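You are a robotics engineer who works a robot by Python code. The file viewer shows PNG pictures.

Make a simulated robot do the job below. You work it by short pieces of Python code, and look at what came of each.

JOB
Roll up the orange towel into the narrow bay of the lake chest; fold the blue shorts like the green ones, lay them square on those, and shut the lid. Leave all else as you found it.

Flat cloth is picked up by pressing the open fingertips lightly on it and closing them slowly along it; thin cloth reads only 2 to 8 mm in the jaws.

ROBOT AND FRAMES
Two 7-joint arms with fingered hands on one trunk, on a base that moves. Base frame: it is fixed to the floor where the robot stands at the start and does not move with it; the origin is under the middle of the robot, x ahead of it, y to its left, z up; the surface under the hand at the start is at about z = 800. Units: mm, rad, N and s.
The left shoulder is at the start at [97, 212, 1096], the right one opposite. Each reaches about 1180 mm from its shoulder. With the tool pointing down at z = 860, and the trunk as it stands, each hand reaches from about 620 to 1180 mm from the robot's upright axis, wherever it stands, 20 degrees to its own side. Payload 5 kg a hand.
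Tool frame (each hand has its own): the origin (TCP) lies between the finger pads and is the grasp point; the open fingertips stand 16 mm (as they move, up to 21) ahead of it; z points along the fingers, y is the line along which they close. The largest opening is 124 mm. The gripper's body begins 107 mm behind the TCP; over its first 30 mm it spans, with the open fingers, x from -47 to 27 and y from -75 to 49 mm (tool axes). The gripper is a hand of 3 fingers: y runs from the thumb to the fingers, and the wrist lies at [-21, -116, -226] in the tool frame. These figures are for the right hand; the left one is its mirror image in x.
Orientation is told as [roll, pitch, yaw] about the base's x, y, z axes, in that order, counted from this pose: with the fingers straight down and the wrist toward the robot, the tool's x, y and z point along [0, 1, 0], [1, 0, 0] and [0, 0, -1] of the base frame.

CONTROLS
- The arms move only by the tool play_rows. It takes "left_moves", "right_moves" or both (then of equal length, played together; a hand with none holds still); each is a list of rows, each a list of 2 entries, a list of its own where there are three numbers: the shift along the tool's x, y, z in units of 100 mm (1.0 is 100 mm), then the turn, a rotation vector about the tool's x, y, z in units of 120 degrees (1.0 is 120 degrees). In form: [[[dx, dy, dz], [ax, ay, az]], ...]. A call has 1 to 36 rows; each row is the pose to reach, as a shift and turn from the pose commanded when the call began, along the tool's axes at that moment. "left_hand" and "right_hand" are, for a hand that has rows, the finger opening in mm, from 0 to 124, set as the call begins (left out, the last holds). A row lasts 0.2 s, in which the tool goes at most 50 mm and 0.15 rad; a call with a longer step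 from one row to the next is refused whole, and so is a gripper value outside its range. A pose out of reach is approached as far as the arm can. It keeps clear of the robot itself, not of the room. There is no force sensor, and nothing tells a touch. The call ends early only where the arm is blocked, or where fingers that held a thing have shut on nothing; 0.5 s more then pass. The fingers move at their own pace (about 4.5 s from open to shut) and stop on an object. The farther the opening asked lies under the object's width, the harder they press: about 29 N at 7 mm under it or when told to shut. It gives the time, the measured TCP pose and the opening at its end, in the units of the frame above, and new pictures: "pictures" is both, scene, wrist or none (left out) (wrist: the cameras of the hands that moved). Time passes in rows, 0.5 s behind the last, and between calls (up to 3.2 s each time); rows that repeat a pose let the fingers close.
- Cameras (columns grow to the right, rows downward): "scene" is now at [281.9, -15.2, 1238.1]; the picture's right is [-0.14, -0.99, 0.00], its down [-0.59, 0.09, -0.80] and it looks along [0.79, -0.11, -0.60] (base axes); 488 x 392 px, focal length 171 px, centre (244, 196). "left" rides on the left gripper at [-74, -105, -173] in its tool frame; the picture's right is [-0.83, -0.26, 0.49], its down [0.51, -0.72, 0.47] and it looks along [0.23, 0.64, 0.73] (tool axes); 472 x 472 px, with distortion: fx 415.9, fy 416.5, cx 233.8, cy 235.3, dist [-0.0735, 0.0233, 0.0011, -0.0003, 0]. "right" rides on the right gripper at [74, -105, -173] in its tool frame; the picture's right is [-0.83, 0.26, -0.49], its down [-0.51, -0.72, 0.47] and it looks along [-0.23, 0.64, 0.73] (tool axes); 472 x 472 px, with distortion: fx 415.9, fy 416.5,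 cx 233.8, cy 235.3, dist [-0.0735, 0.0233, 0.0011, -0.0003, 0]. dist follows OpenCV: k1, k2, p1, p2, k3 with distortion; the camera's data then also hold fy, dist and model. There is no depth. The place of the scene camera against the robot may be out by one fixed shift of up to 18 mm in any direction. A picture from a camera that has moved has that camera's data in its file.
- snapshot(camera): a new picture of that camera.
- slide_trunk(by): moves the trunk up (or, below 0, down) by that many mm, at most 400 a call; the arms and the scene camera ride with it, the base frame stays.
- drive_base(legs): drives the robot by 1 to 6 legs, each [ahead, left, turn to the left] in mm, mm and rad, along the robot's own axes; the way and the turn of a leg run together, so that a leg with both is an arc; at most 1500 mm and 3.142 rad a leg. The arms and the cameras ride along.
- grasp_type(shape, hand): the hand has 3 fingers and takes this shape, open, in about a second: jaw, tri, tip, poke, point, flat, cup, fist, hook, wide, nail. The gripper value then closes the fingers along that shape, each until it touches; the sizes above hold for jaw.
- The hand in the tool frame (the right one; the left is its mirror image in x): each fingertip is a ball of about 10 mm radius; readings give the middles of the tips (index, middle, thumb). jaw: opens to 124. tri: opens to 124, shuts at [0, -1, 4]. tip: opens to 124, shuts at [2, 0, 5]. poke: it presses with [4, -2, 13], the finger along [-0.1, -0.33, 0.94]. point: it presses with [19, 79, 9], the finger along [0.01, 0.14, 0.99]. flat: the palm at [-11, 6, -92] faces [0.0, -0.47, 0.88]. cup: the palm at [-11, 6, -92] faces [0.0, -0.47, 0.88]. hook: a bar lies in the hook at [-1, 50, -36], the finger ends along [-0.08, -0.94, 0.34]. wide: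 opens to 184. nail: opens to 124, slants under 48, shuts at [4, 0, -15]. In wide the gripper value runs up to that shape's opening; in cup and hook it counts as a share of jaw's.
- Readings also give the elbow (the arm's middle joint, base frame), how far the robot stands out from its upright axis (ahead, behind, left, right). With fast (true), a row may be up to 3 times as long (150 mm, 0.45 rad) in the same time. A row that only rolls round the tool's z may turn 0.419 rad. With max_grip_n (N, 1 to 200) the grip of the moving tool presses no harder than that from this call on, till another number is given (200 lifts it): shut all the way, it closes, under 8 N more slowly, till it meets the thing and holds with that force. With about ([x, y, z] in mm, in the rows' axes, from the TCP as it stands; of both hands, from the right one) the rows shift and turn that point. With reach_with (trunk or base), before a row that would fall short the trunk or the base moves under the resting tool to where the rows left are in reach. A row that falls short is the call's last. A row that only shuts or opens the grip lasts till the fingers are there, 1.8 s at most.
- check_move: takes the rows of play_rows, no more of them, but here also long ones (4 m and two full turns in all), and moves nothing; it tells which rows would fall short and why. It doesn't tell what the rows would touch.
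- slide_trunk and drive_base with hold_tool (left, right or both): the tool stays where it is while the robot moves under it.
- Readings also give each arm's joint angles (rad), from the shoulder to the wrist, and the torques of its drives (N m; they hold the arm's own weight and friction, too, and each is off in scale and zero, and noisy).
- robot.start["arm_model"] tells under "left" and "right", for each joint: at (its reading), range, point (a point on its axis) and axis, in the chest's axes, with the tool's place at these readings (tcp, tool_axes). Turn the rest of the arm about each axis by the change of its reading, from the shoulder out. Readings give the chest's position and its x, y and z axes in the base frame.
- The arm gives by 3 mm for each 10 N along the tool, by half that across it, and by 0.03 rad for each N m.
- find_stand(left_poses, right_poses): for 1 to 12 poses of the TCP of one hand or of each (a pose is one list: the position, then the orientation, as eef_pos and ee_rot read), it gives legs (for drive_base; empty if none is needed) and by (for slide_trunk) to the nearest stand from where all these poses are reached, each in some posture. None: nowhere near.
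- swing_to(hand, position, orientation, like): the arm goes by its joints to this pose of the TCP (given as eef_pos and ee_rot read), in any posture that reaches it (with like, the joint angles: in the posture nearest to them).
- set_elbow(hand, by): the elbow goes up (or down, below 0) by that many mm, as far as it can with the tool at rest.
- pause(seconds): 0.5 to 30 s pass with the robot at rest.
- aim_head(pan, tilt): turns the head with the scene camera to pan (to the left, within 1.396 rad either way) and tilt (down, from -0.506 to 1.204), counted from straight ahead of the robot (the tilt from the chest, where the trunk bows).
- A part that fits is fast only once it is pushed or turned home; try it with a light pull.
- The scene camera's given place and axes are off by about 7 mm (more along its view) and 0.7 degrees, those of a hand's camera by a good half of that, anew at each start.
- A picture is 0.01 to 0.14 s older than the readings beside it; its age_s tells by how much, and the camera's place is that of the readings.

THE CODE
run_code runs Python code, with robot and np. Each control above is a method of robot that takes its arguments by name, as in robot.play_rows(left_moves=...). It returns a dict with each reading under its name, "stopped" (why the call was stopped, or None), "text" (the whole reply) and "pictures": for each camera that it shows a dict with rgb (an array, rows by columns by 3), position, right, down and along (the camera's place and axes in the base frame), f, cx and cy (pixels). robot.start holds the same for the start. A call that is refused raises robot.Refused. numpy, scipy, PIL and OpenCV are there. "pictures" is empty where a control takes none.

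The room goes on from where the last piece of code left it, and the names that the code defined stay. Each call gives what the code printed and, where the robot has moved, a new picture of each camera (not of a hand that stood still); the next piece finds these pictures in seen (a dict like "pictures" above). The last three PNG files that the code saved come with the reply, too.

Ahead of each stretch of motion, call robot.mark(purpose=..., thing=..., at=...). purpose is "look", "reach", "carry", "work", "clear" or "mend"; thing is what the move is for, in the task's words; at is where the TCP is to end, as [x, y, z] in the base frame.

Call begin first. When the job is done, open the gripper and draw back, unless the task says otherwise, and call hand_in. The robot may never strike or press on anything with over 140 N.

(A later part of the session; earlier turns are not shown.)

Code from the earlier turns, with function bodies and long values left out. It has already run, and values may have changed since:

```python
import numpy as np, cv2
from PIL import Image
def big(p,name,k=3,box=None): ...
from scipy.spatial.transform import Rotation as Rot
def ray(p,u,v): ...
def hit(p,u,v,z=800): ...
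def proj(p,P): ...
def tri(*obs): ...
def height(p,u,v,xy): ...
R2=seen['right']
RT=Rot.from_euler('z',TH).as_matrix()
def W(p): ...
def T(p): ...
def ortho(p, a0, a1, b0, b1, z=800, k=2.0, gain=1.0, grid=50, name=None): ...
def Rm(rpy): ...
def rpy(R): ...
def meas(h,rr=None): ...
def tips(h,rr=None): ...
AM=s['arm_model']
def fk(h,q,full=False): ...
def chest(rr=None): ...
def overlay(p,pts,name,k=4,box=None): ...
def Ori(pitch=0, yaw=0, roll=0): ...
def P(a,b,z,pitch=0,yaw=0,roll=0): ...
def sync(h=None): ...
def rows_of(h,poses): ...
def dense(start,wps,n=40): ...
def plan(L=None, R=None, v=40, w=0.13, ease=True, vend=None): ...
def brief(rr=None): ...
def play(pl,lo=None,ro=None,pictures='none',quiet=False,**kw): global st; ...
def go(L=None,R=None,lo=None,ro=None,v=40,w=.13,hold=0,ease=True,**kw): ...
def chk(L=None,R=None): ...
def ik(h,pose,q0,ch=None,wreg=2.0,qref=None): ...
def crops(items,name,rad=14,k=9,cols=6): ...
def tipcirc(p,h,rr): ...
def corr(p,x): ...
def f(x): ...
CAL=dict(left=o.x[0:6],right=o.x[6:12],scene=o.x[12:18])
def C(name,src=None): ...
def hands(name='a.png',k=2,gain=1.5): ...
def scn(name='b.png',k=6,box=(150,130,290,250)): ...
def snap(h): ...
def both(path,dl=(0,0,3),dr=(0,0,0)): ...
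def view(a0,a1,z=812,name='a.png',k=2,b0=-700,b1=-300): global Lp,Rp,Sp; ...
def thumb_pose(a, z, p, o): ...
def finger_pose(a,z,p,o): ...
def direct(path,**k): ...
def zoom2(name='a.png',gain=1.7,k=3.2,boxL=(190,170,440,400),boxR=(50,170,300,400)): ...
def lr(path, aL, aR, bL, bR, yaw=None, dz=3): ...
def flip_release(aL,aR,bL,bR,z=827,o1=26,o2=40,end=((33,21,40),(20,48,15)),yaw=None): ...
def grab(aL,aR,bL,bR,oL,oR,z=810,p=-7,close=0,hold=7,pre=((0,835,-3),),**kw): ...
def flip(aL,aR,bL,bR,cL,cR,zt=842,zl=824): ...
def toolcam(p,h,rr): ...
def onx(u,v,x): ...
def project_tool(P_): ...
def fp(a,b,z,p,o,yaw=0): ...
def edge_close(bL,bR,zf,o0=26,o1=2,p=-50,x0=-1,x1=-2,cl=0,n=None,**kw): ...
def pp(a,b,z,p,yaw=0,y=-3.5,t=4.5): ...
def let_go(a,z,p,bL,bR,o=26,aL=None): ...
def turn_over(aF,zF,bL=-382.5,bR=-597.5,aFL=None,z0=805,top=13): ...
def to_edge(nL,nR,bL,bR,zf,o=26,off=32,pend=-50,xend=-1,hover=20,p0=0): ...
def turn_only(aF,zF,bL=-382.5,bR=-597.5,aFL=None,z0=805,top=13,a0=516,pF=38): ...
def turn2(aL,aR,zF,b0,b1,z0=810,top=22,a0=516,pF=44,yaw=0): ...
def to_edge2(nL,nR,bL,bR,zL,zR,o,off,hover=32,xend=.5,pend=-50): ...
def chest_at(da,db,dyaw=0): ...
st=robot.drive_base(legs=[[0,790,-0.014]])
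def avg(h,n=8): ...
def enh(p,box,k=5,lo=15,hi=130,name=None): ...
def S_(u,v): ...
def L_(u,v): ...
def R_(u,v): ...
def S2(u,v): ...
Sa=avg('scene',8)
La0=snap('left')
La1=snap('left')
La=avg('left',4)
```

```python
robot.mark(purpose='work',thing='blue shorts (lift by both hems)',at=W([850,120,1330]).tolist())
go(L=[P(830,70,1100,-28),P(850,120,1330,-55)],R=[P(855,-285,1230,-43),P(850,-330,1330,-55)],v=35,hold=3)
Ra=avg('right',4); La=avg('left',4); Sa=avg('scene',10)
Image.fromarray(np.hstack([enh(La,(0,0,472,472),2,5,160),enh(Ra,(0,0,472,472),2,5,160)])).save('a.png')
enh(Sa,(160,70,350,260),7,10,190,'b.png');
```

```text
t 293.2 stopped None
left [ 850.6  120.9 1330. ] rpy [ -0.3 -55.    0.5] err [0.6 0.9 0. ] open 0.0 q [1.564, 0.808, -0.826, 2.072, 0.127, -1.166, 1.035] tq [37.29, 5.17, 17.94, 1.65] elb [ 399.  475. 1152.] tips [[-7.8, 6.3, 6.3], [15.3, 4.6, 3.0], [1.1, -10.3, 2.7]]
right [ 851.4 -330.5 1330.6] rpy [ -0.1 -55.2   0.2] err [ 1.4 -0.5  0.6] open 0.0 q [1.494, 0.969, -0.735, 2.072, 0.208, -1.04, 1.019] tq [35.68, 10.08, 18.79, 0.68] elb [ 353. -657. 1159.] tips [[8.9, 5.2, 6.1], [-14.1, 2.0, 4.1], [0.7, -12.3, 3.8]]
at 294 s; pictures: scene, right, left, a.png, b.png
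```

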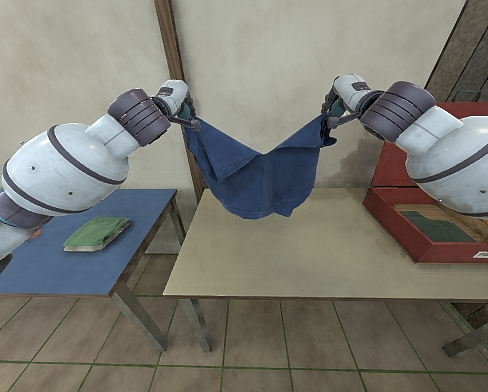

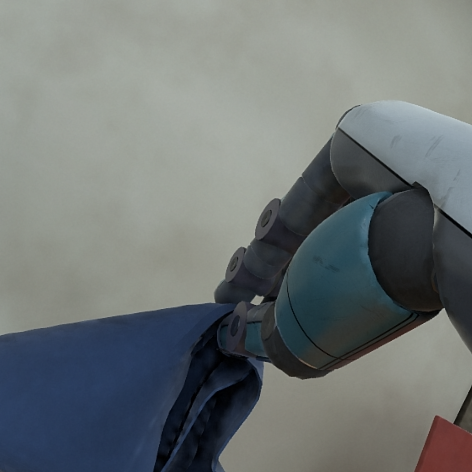

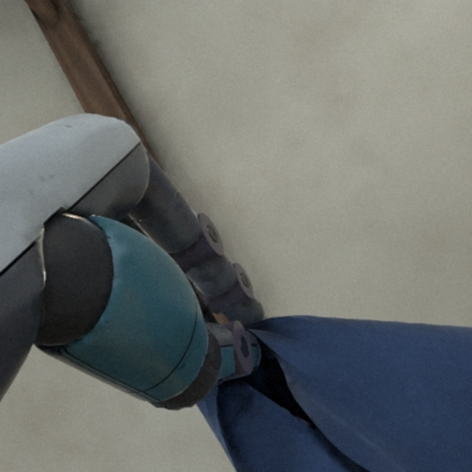

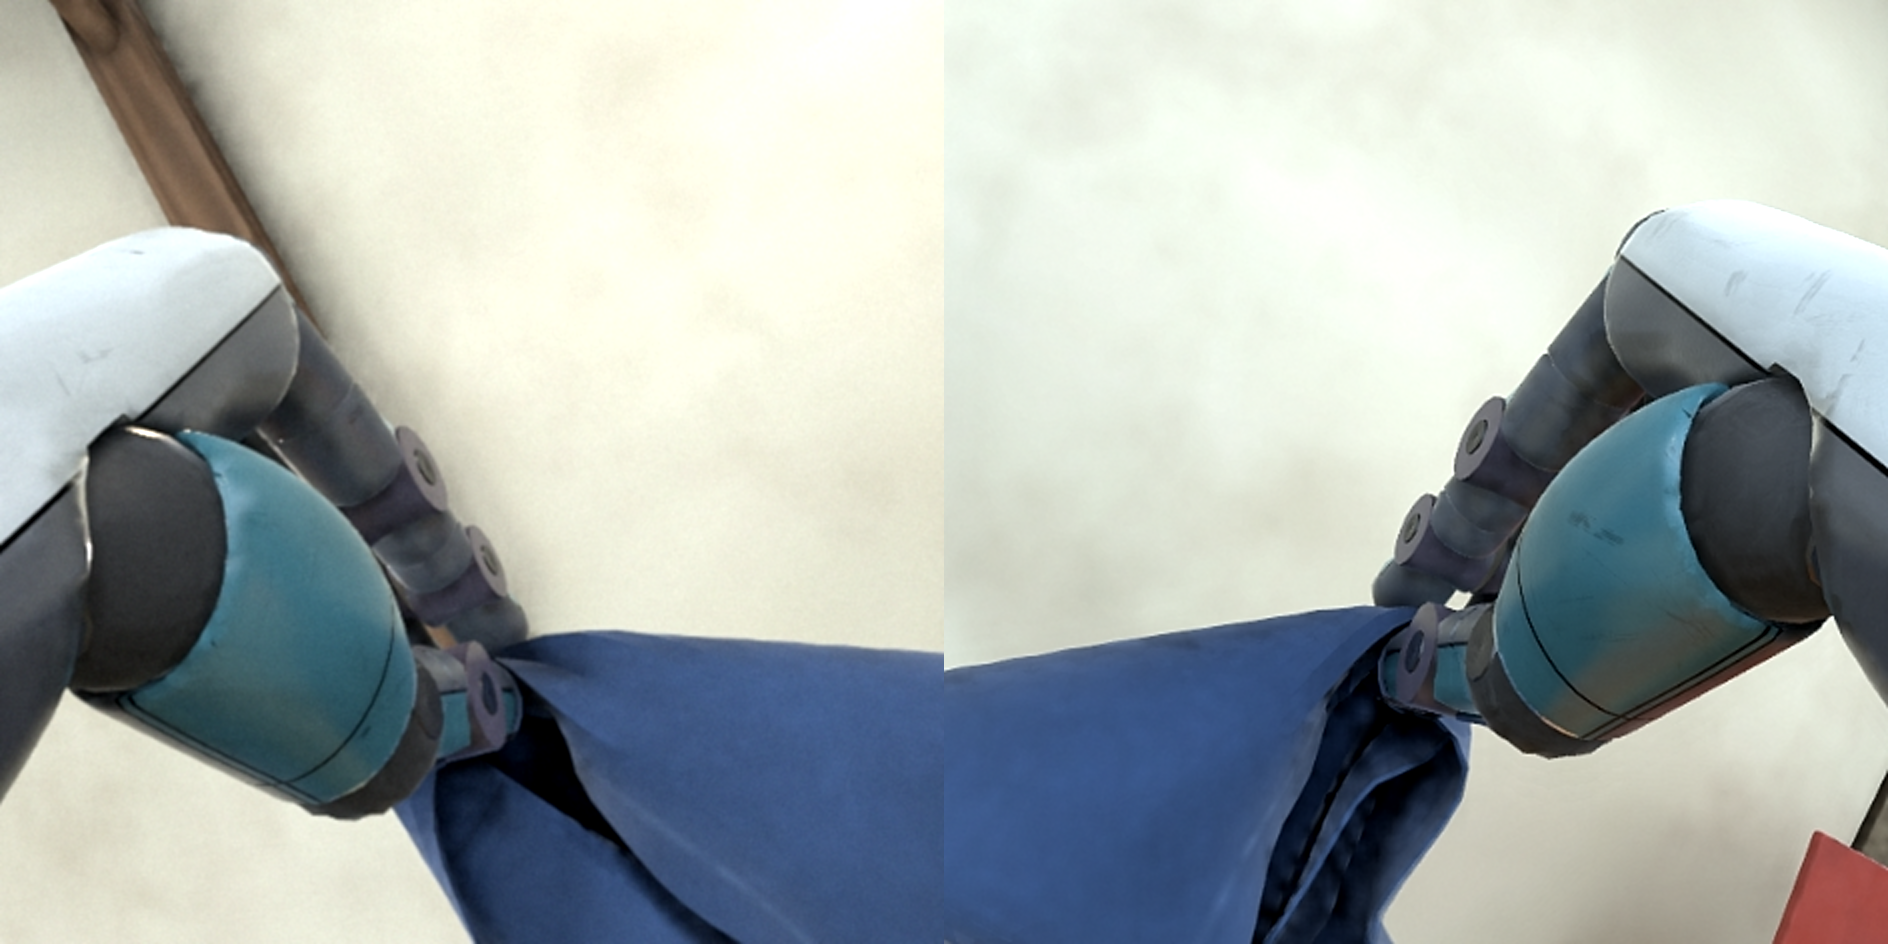

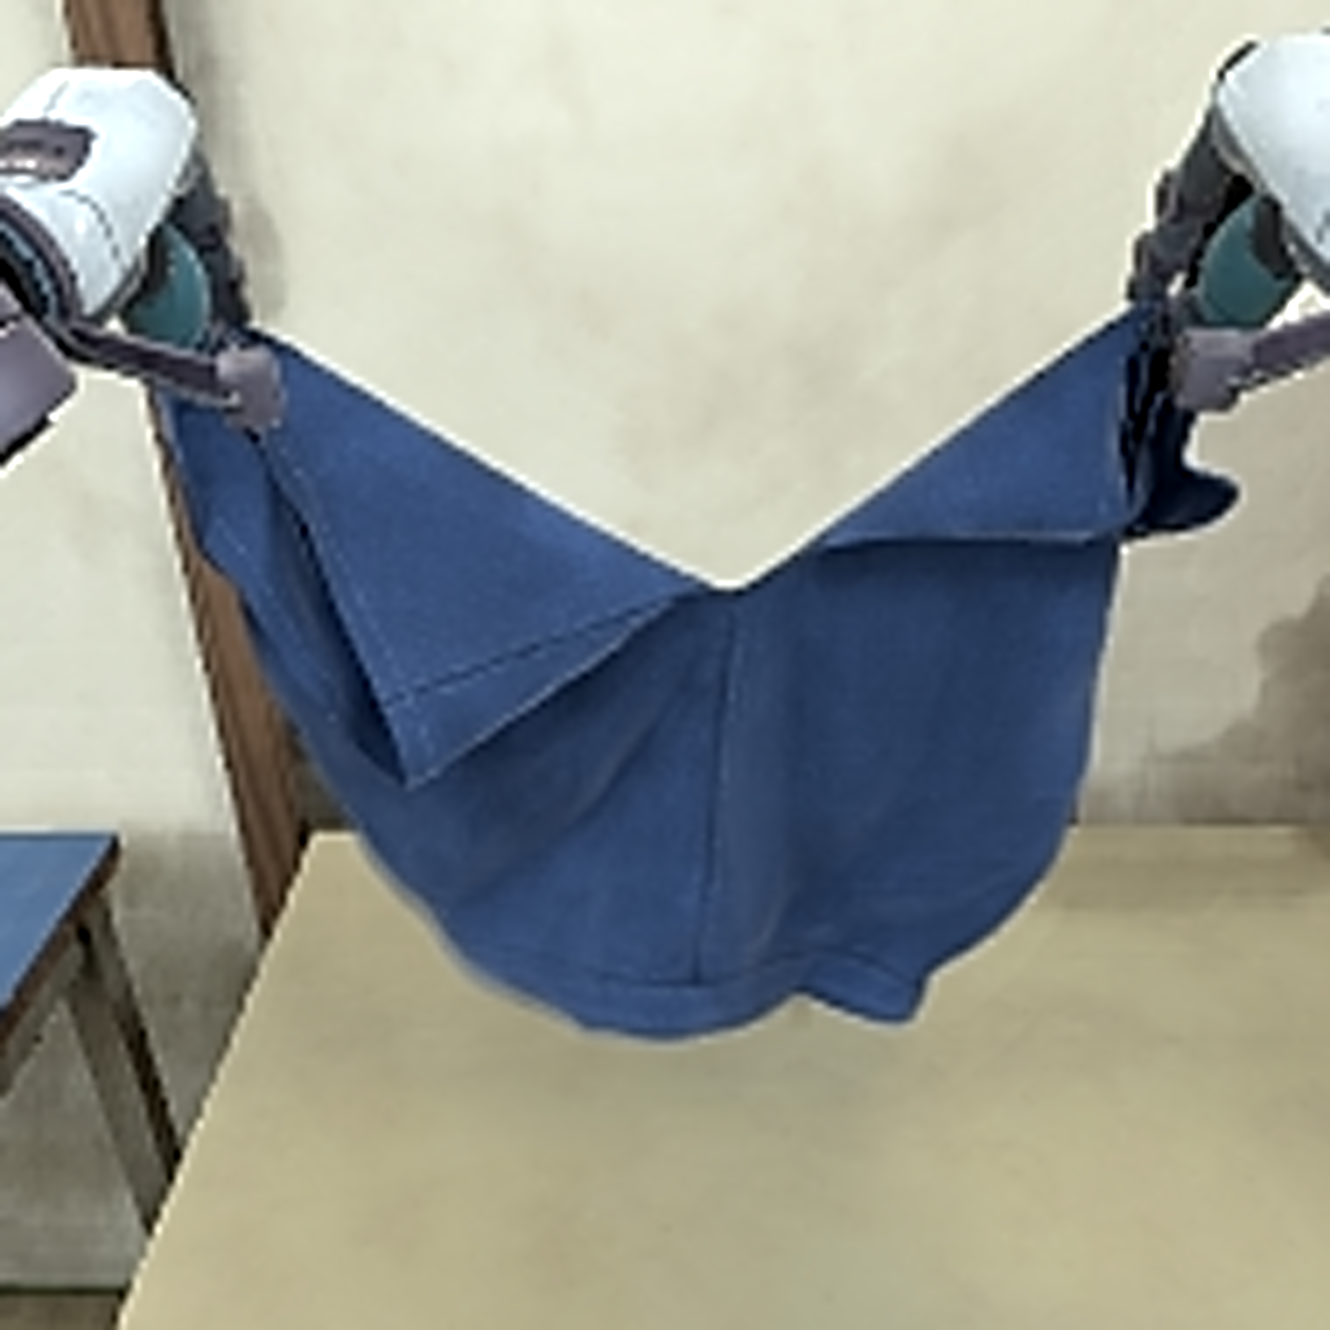

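```python
def hita(p,u,v,a):
    d=T(ray(p,u,v)); o=T(np.array(p['position'])); return o+d*(a-o[0])/d[0]
def S3(u,v): return (Sa,160+(u+.5)/7-.5,70+(v+.5)/7-.5)
for nm,uv in dict(Lgrip=(250,330),Rgrip=(1150,300),crotch=(730,590),wc=(690,1038),wline=(697,983),wl=(580,1025),wl2=(470,970),wr=(912,1020),inl=(408,785),ins=(385,705)).items():
    print(nm,hita(*S3(*uv),855).round())
def Pp(a,z,p,bl=120,br=-330): return P(a,bl,z,p),P(a,br,z,p)
for a,z,p in [(640,1260,-40),(620,1200,-35),(700,1180,-35),(1060,850,-25),(1100,840,-30)]:
    l,r=Pp(a,z,p)
    for h,ps in (('left',l),('right',r)):
        q,e,pts=ik(h,ps,np.array(st[h+'_joint angles'])); print(a,z,p,h,q.round(2),round(e,1))
print(AM['left']['range'])
```

```text
Lgrip [ 855.  104. 1326.]
Rgrip [ 855. -322. 1333.]
crotch [ 855. -132. 1194.]
wc [ 855. -121.  876.]
wline [ 855. -124.  924.]
wl [855. -45. 888.]
wl2 [855.  27. 936.]
wr [ 855. -270.  891.]
inl [ 855.   54. 1076.]
ins [ 855.   61. 1128.]
640 1260 -40 left [ 1.64  1.03 -0.89  2.49  0.49 -1.53  1.17] 18.7
640 1260 -40 right [ 1.54  1.3  -0.79  2.49  0.58 -1.28  1.17] 16.7
620 1200 -35 left [ 1.64  1.07 -1.    2.49  0.52 -1.5   1.23] 34.7
620 1200 -35 right [ 1.54  1.35 -0.91  2.49  0.6  -1.23  1.2 ] 32.2
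700 1180 -35 left [ 1.42  0.98 -0.86  2.4   0.35 -1.44  1.12] 0.0
700 1180 -35 right [ 1.34  1.21 -0.78  2.4   0.43 -1.25  1.14] 0.0
1060 850 -25 left [ 1.41  0.43 -1.03  1.07  0.23 -0.65  0.89] 0.0
1060 850 -25 right [ 1.38  0.54 -0.99  1.08  0.33 -0.58  0.8 ] 0.0
1100 840 -30 left [ 1.42  0.35 -1.01  0.87  0.09 -0.48  0.96] 0.0
1100 840 -30 right [ 1.4   0.46 -0.98  0.89  0.2  -0.42  0.86] 0.0
[[-1.15192, 2.96706], [-0.40143, 2.56563], [-2.56563, 2.56563], [0.03491, 2.51327], [-2.86234, 2.86234], [-2.00713, 2.00713], [-3.00197, 3.00197]]
at 294 s; pictures: none, as the robot has not moved
```

```python
robot.mark(purpose='work',thing='blue shorts (lay out, waist toward me)',at=W([1120,-330,850]).tolist())
pts=[(760,1315,-48),(705,1285,-42),(725,1235,-40),(830,1130,-36),(980,985,-33),(1120,850,-30)]
go(L=[P(a,125,z,p) for a,z,p in pts],R=[P(a,-325,z,p) for a,z,p in pts],v=[28,16,20,30,30,28])
Sa=avg('scene',10); enh(Sa,(160,140,340,300),7,10,190,'b.png');
```

```text
t 301.0 stopped None
left [1119.6  125.9  850.4] rpy [ -0.1 -30.3   0.1] err [-0.4  0.9  0.4] open 0.0 q [1.475, 0.318, -1.042, 0.775, 0.141, -0.433, 0.939] tq [51.57, 1.02, 11.8, 8.08] elb [ 486.  268. 1060.] tips [[-7.8, 6.3, 6.3], [15.3, 4.6, 3.0], [1.1, -10.3, 2.7]]
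right [1120.9 -326.6  850.9] rpy [ -0.1 -30.    0.1] err [ 0.9 -1.6  0.9] open 0.0 q [1.468, 0.417, -1.031, 0.784, 0.262, -0.384, 0.838] tq [53.45, 6.2, 12.39, 6.84] elb [ 482. -441. 1065.] tips [[8.9, 5.2, 6.1], [-14.1, 2.0, 4.1], [0.7, -12.3, 3.8]]
at 301 s; pictures: scene, right, left, b.png
```

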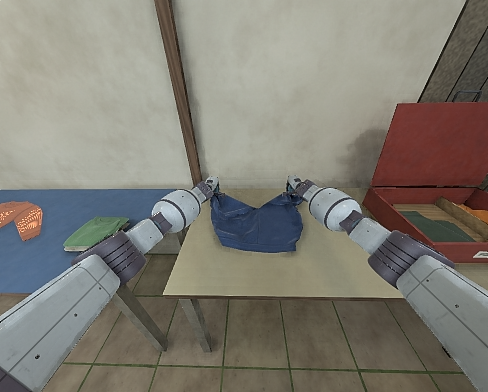

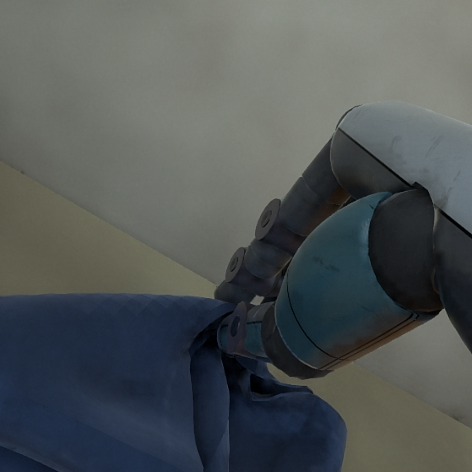

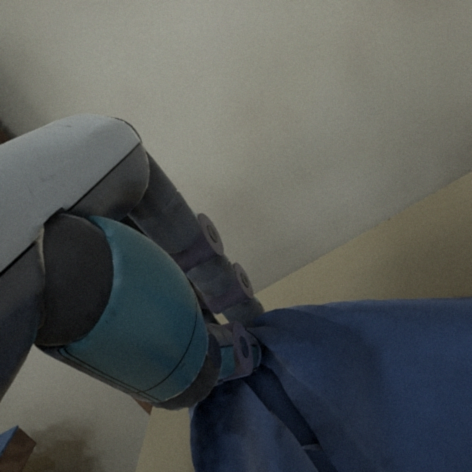

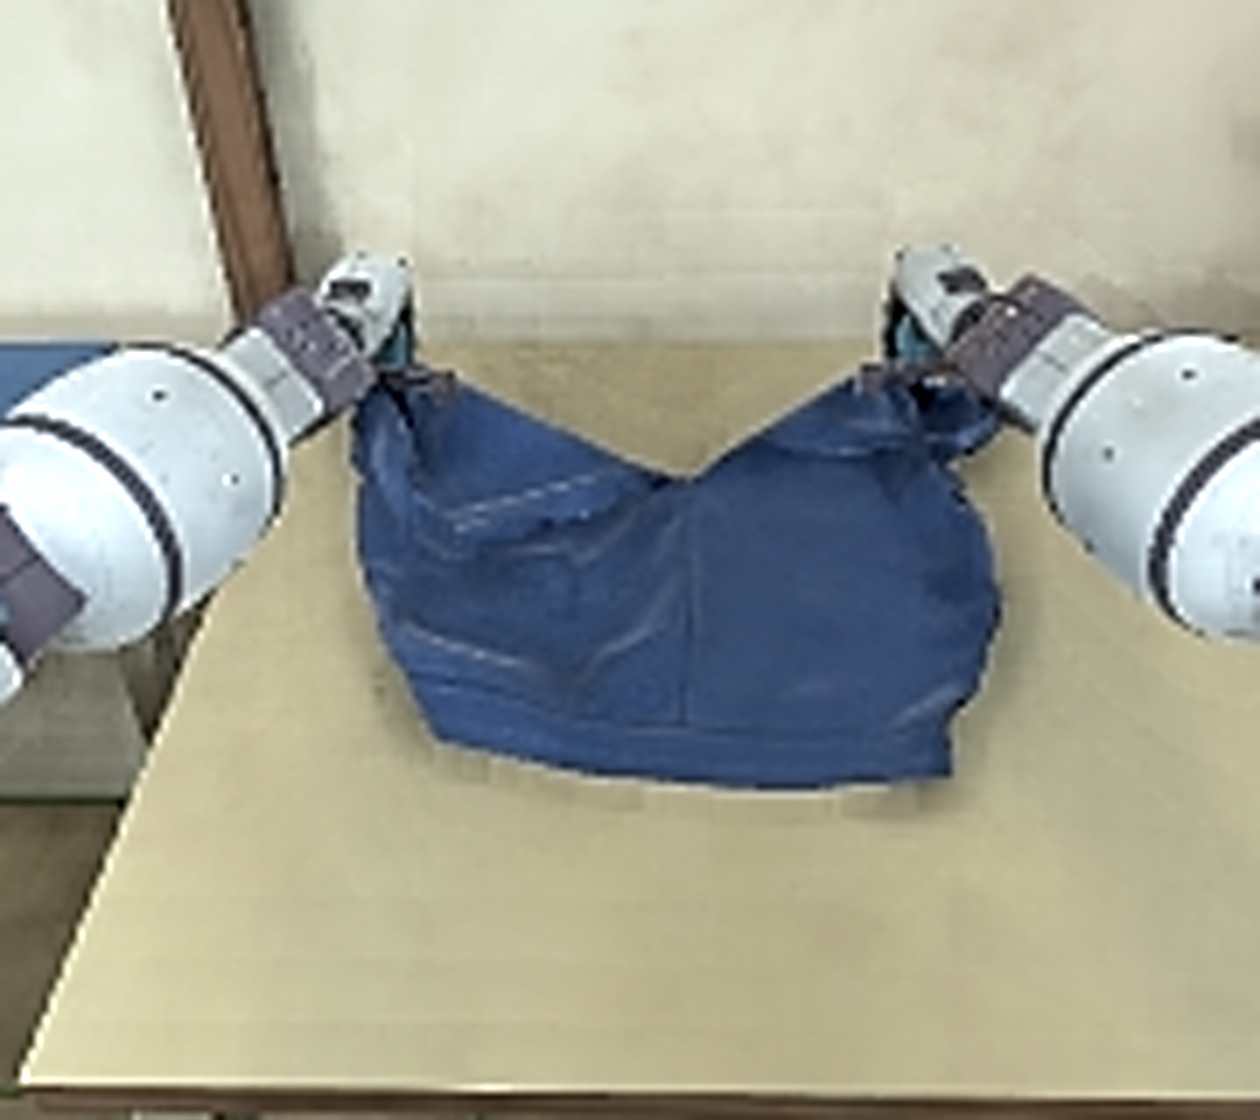

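```python
def S4_(u,v): return (Sa,160+(u+.5)/7-.5,140+(v+.5)/7-.5)
for nm,uv in dict(wl=(440,740),wr=(950,775),wc=(683,785),crotch=(690,483)).items(): print(nm,T(hit(*S4_(*uv),808)).round())
robot.mark(purpose='clear',thing='blue shorts (hems)',at=W([1110,-325,950]).tolist())
go(L=[P(1125,125,845,-18)],R=[P(1125,-325,845,-18)],lo=50,ro=50,w=.04,hold=4,quiet=True)
go(L=[P(1128,128,890,-12),P(1100,128,960,-12)],R=[P(1128,-328,890,-12),P(1100,-328,960,-12)],v=25,quiet=True)
Ra=avg('right',2); La=avg('left',2); Sa=avg('scene',10)
Image.fromarray(np.hstack([enh(La,(0,0,472,472),2,5,160),enh(Ra,(0,0,472,472),2,5,160)])).save('a.png')
enh(Sa,(160,140,340,300),7,10,190,'b.png');
```

```text
wl [746.  45. 808.]
wr [ 719. -276.  808.]
wc [ 711. -110.  808.]
crotch [1012. -132.  808.]
at 305 s; pictures: scene, right, left, a.png, b.png
```

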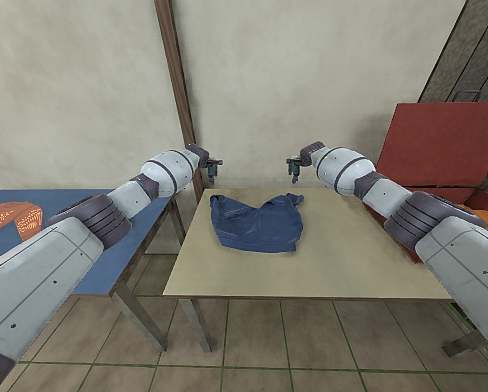

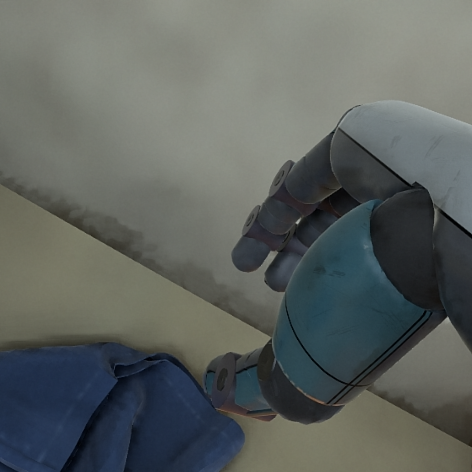

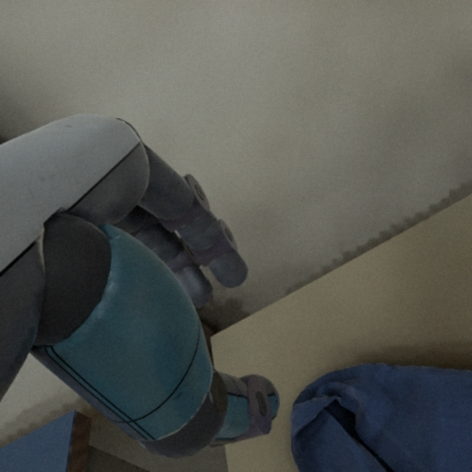

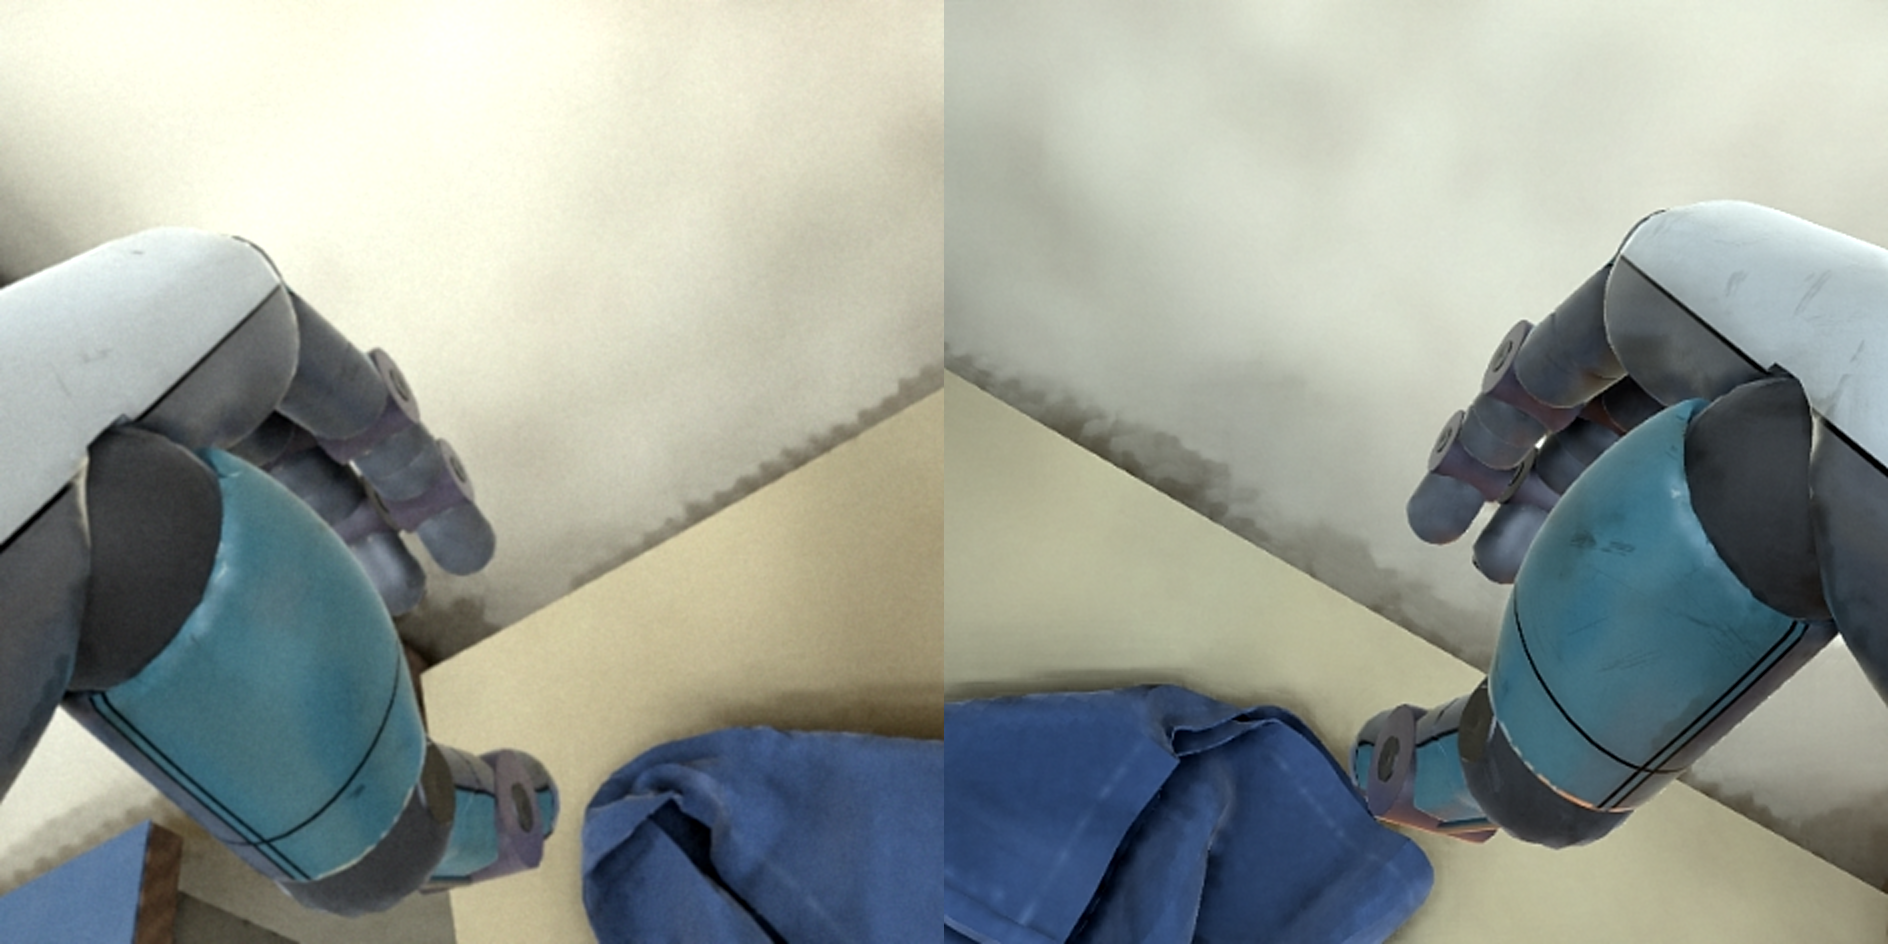

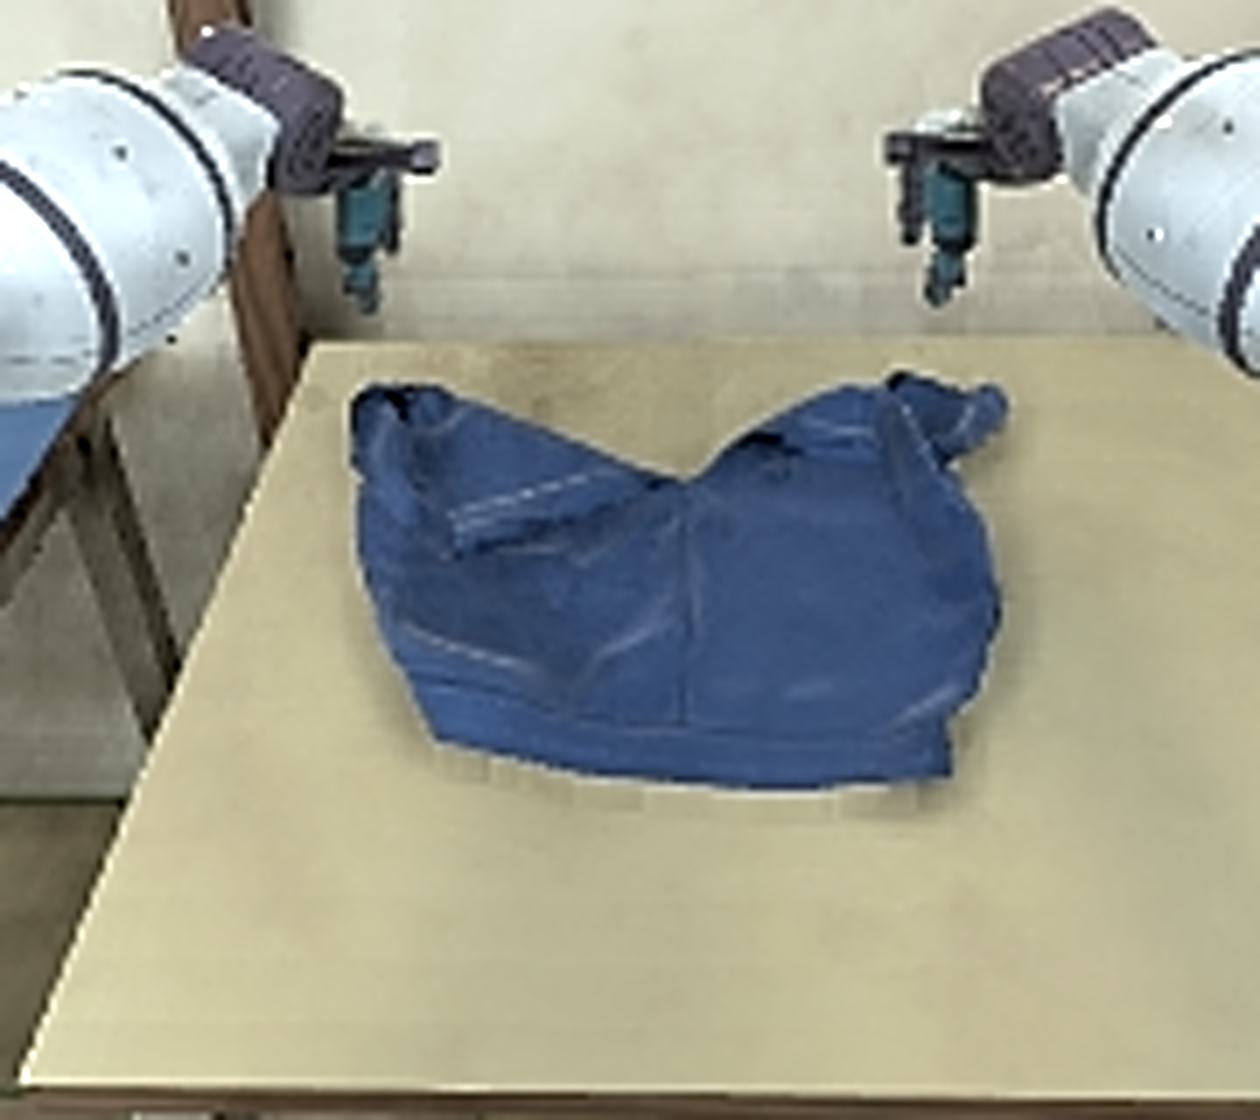

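```python
robot.mark(purpose='reach',thing='blue shorts (waistband ends)',at=W([700,-305,905]).tolist())
go(L=[P(900,105,965,-5),P(715,75,905,0)],R=[P(900,-320,965,-5),P(690,-305,905,0)],lo=62,ro=62,v=42)
Ra=avg('right',6); La=avg('left',6)
Image.fromarray(np.hstack([enh(La,(0,0,472,472),2,5,140),enh(Ra,(0,0,472,472),2,5,140)])).save('a.png')
Image.fromarray(np.hstack([ortho(La,660,940,-150,130,z=808,k=3.3,gain=2),ortho(Ra,660,940,-370,-90,z=808,k=3.3,gain=2)])).save('b.png')
```

```text
t 308.4 stopped None
left [714.8  75.4 905.5] rpy [-0.1  0.1  0.1] err [-0.2  0.4  0.5] open 60.2 q [1.438, 0.829, -1.218, 2.033, 0.635, -1.379, 1.14] tq [35.5, 5.33, 17.95, 4.58] elb [ 373.  476. 1101.] tips [[-7.5, 40.0, 5.2], [16.3, 41.4, 5.4], [1.0, -42.5, 3.6]]
right [ 690.7 -306.2  905.8] rpy [-0.3  0.  -0.2] err [ 0.7 -1.2  0.8] open 60.5 q [1.431, 1.073, -1.237, 2.112, 0.691, -1.241, 1.112] tq [31.6, 10.69, 18.34, 3.22] elb [ 311. -682. 1146.] tips [[7.9, 40.6, 4.8], [-16.4, 40.8, 5.2], [-0.3, -41.9, 2.6]]
at 308 s; pictures: scene, right, left, a.png, b.png
```

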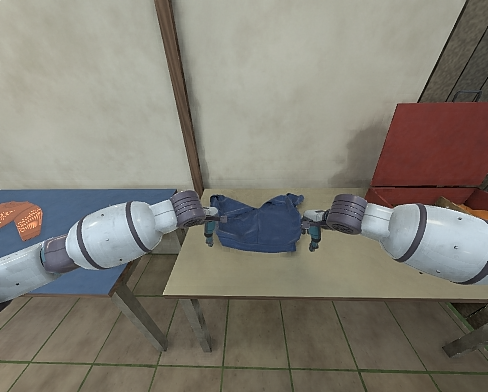

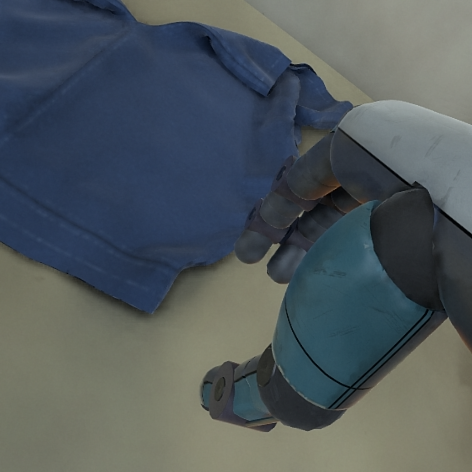

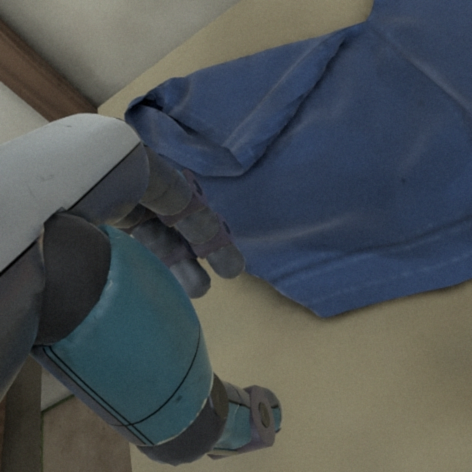

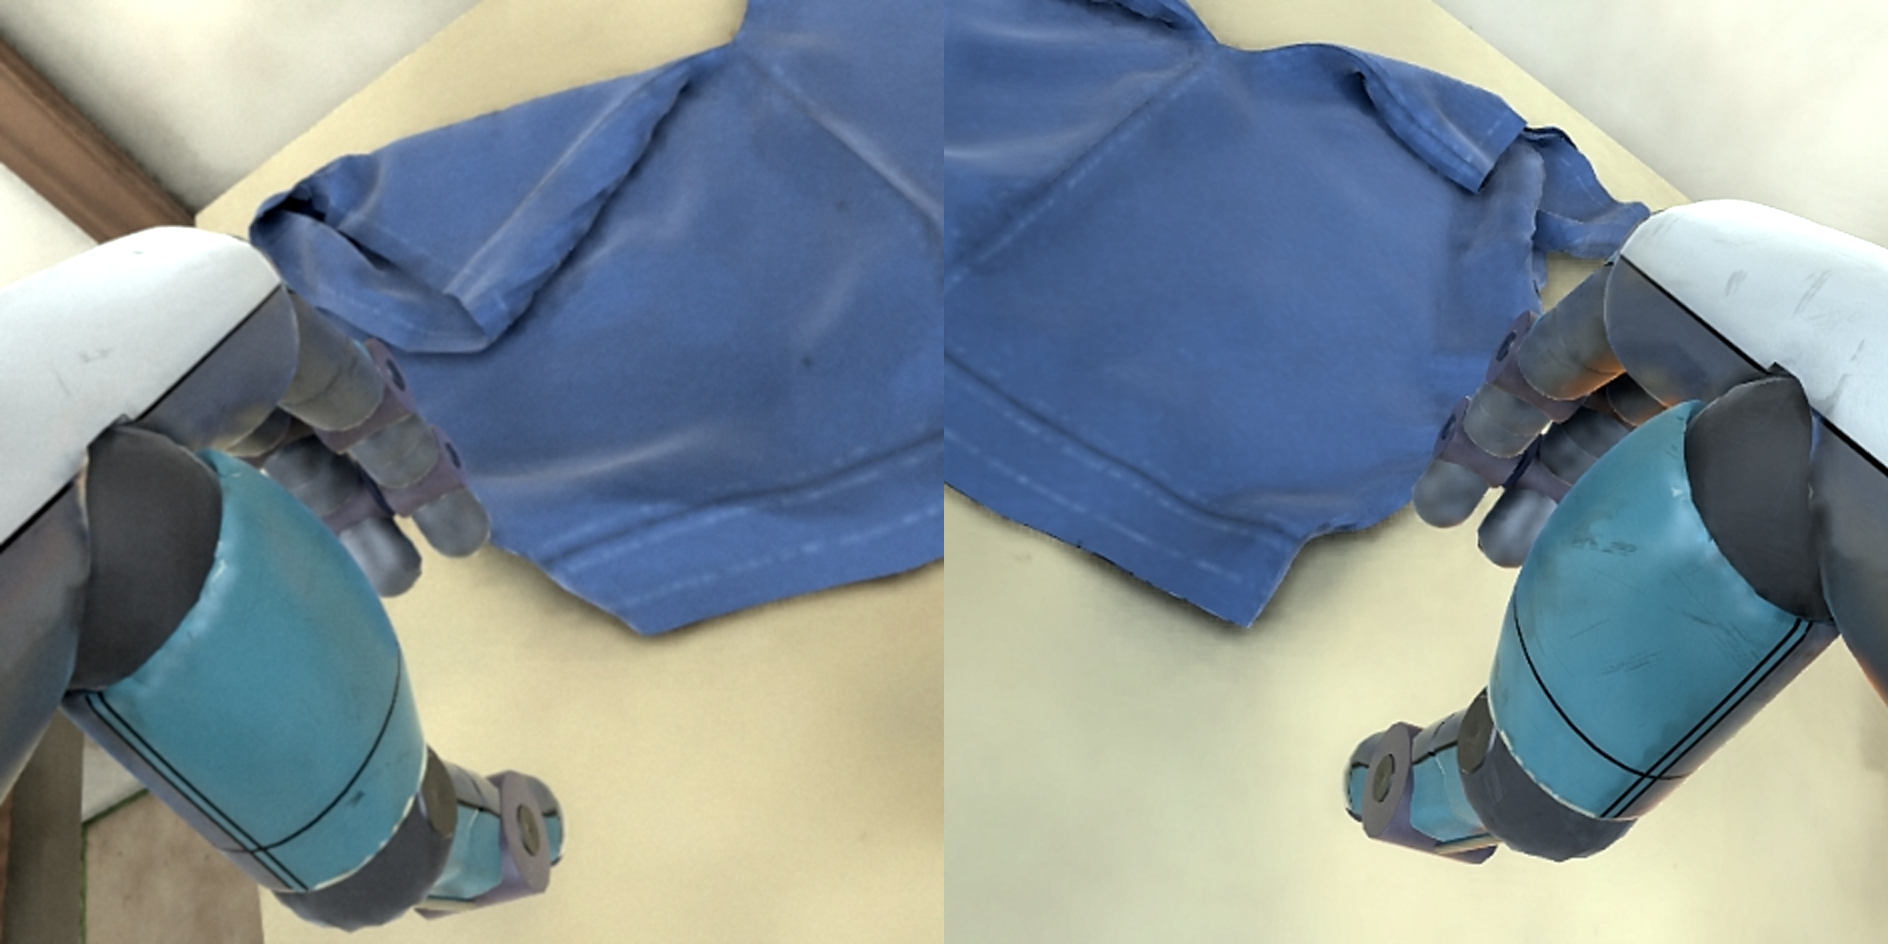

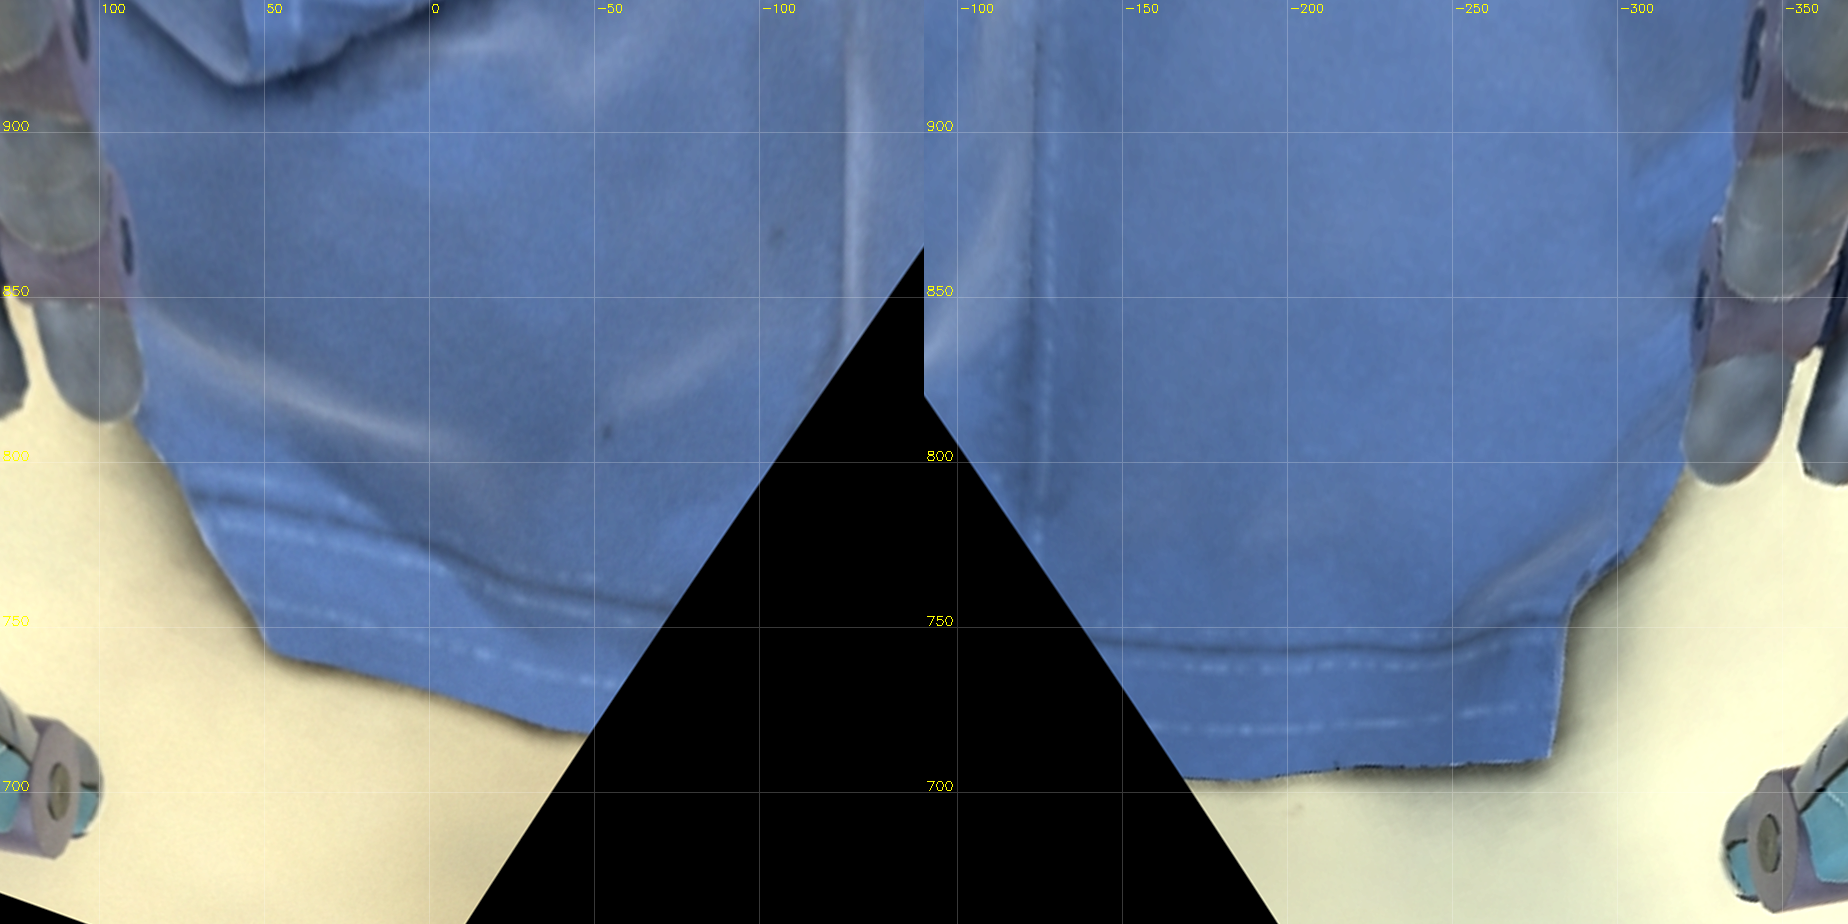

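```python
def PW(a,b,z,tilt=0,yaw=0,pitch=0,side=0):
    # tool yawed (and pitched in its own frame), then tilted about table b axis and rolled about table a axis
    p,R=P(a,b,z,pitch,yaw)
    M=RT@Rot.from_euler('yx',[tilt,side],degrees=True).as_matrix()@RT.T
    return (p,M@R)
for h,sg,b0 in (('left',-1,-71+155),('right',1,-71-155)):
    q=np.array(st[h+'_joint angles'])
    for a,z,t,y in [(750,812,0,45),(750,812,0,90),(850,1000,-15,90),(1000,1290,-45,90),(1080,1290,-50,90),(1080,1290,-50,70),(850,1050,-25,90),(620,815,0,90),(620,815,0,70)]:
        q,e,pts=ik(h,PW(a,b0,z,t,sg*y),q); print(h,a,z,t,y,q.round(2),round(e,1),T(pts[3]).round())
g=corr(R2,CAL['right'])
ortho(g,650,1060,-1160,-750,z=820,k=2.4,gain=2.6,name='a.png');
```

```text
left 750 812 0 45 [ 1.37  0.84 -1.23  1.72  1.13 -0.85  0.04] 0.0 [ 359.  479. 1084.]
left 750 812 0 90 [ 1.36  0.7  -1.09  1.45  1.66 -1.2  -1.06] 0.0 [ 394.  430. 1060.]
left 850 1000 -15 90 [ 1.58  0.67 -1.02  1.43  1.61 -1.24 -1.07] 0.0 [ 439.  422. 1135.]
left 1000 1290 -45 90 [ 1.91  0.53 -0.94  1.17  1.51 -1.14 -1.31] 0.0 [ 499.  366. 1260.]
left 1080 1290 -50 90 [ 1.95  0.39 -0.92  0.86  1.53 -1.07 -1.56] 0.0 [ 527.  304. 1278.]
left 1080 1290 -50 70 [ 1.86  0.45 -0.89  1.04  1.4  -0.85 -1.16] 0.0 [ 513.  334. 1239.]
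left 850 1050 -25 90 [ 1.62  0.74 -1.03  1.57  1.56 -1.13 -1.04] 0.0 [ 424.  449. 1155.]
left 620 815 0 90 [ 1.3   0.92 -1.18  1.84  1.62 -1.05 -0.87] 0.0 [ 323.  505. 1082.]
left 620 815 0 70 [ 1.24  0.97 -1.14  1.95  1.37 -0.91 -0.43] 0.0 [ 297.  521. 1080.]
right 750 812 0 45 [ 1.41  0.89 -1.29  1.74  1.14 -0.81  0.07] 0.0 [ 366. -626. 1102.]
right 750 812 0 90 [ 1.38  0.75 -1.13  1.46  1.69 -1.16 -1.06] 0.0 [ 398. -578. 1073.]
right 850 1000 -15 90 [ 1.6   0.73 -1.05  1.45  1.65 -1.21 -1.06] 0.0 [ 441. -570. 1146.]
right 1000 1290 -45 90 [ 1.92  0.58 -0.97  1.2   1.54 -1.12 -1.3 ] 0.0 [ 499. -514. 1265.]
right 1080 1290 -50 90 [ 1.96  0.44 -0.96  0.89  1.56 -1.05 -1.55] 0.0 [ 528. -453. 1279.]
right 1080 1290 -50 70 [ 1.87  0.51 -0.92  1.06  1.43 -0.84 -1.14] 0.0 [ 514. -483. 1243.]
right 850 1050 -25 90 [ 1.64  0.8  -1.07  1.59  1.59 -1.1  -1.04] 0.0 [ 425. -596. 1166.]
right 620 815 0 90 [ 1.33  0.96 -1.22  1.85  1.65 -1.01 -0.88] 0.0 [ 329. -651. 1098.]
right 620 815 0 70 [ 1.27  1.02 -1.19  1.96  1.39 -0.87 -0.42] 0.0 [ 304. -667. 1098.]
at 308 s; pictures: a.png
```

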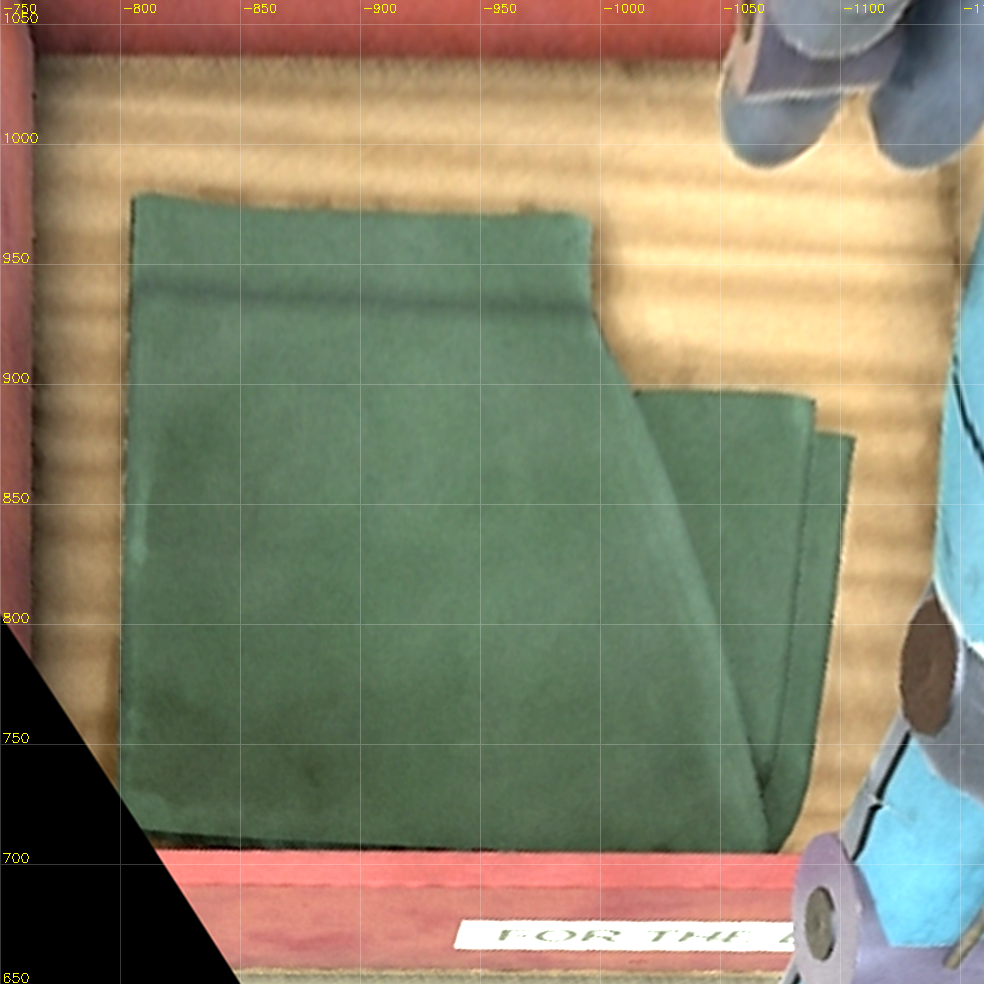

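```python
robot.mark(purpose='reach',thing='blue shorts (waistband ends)',at=W([735,-260,809]).tolist())
go(L=[P(763,34,862,-3,-90)],R=[P(735,-260,862,-3,90)],w=.14,quiet=True)
Ra=avg('right',2); La=avg('left',2)
Image.fromarray(np.hstack([ortho(La,680,860,-60,120,z=808,k=4,gain=2,grid=20),ortho(Ra,660,840,-350,-170,z=808,k=4,gain=2,grid=20)])).save('b.png')
for h in ('left','right'): print(h,[T(x).round().tolist() for x in tips(h)])
brief()
```

```text
left [[756.0, -6.0, 858.0], [780.0, -7.0, 858.0], [765.0, 77.0, 855.0]]
right [[728.0, -220.0, 860.0], [753.0, -220.0, 860.0], [737.0, -303.0, 858.0]]
t 312.1 stopped None
left [764.   34.4 861.2] rpy [ -0.   -3.1 -90. ] err [ 1.   0.4 -0.8] open 60.2 q [1.524, 0.681, -1.251, 1.45, 1.792, -1.114, -1.012] tq [42.8, 3.8, 18.09, 5.01] elb [ 427.  423. 1106.] tips [[-7.5, 40.0, 5.2], [16.3, 41.4, 5.4], [1.0, -42.5, 3.6]]
right [ 736.2 -261.2  862.6] rpy [-0.1 -3.  90.1] err [ 1.2 -1.2  0.6] open 60.5 q [1.504, 0.876, -1.258, 1.538, 1.883, -1.112, -1.108] tq [40.97, 8.82, 19.01, 3.12] elb [ 384. -623. 1128.] tips [[7.9, 40.6, 4.8], [-16.4, 40.8, 5.2], [-0.3, -41.9, 2.6]]
at 312 s; pictures: scene, right, left, b.png
```

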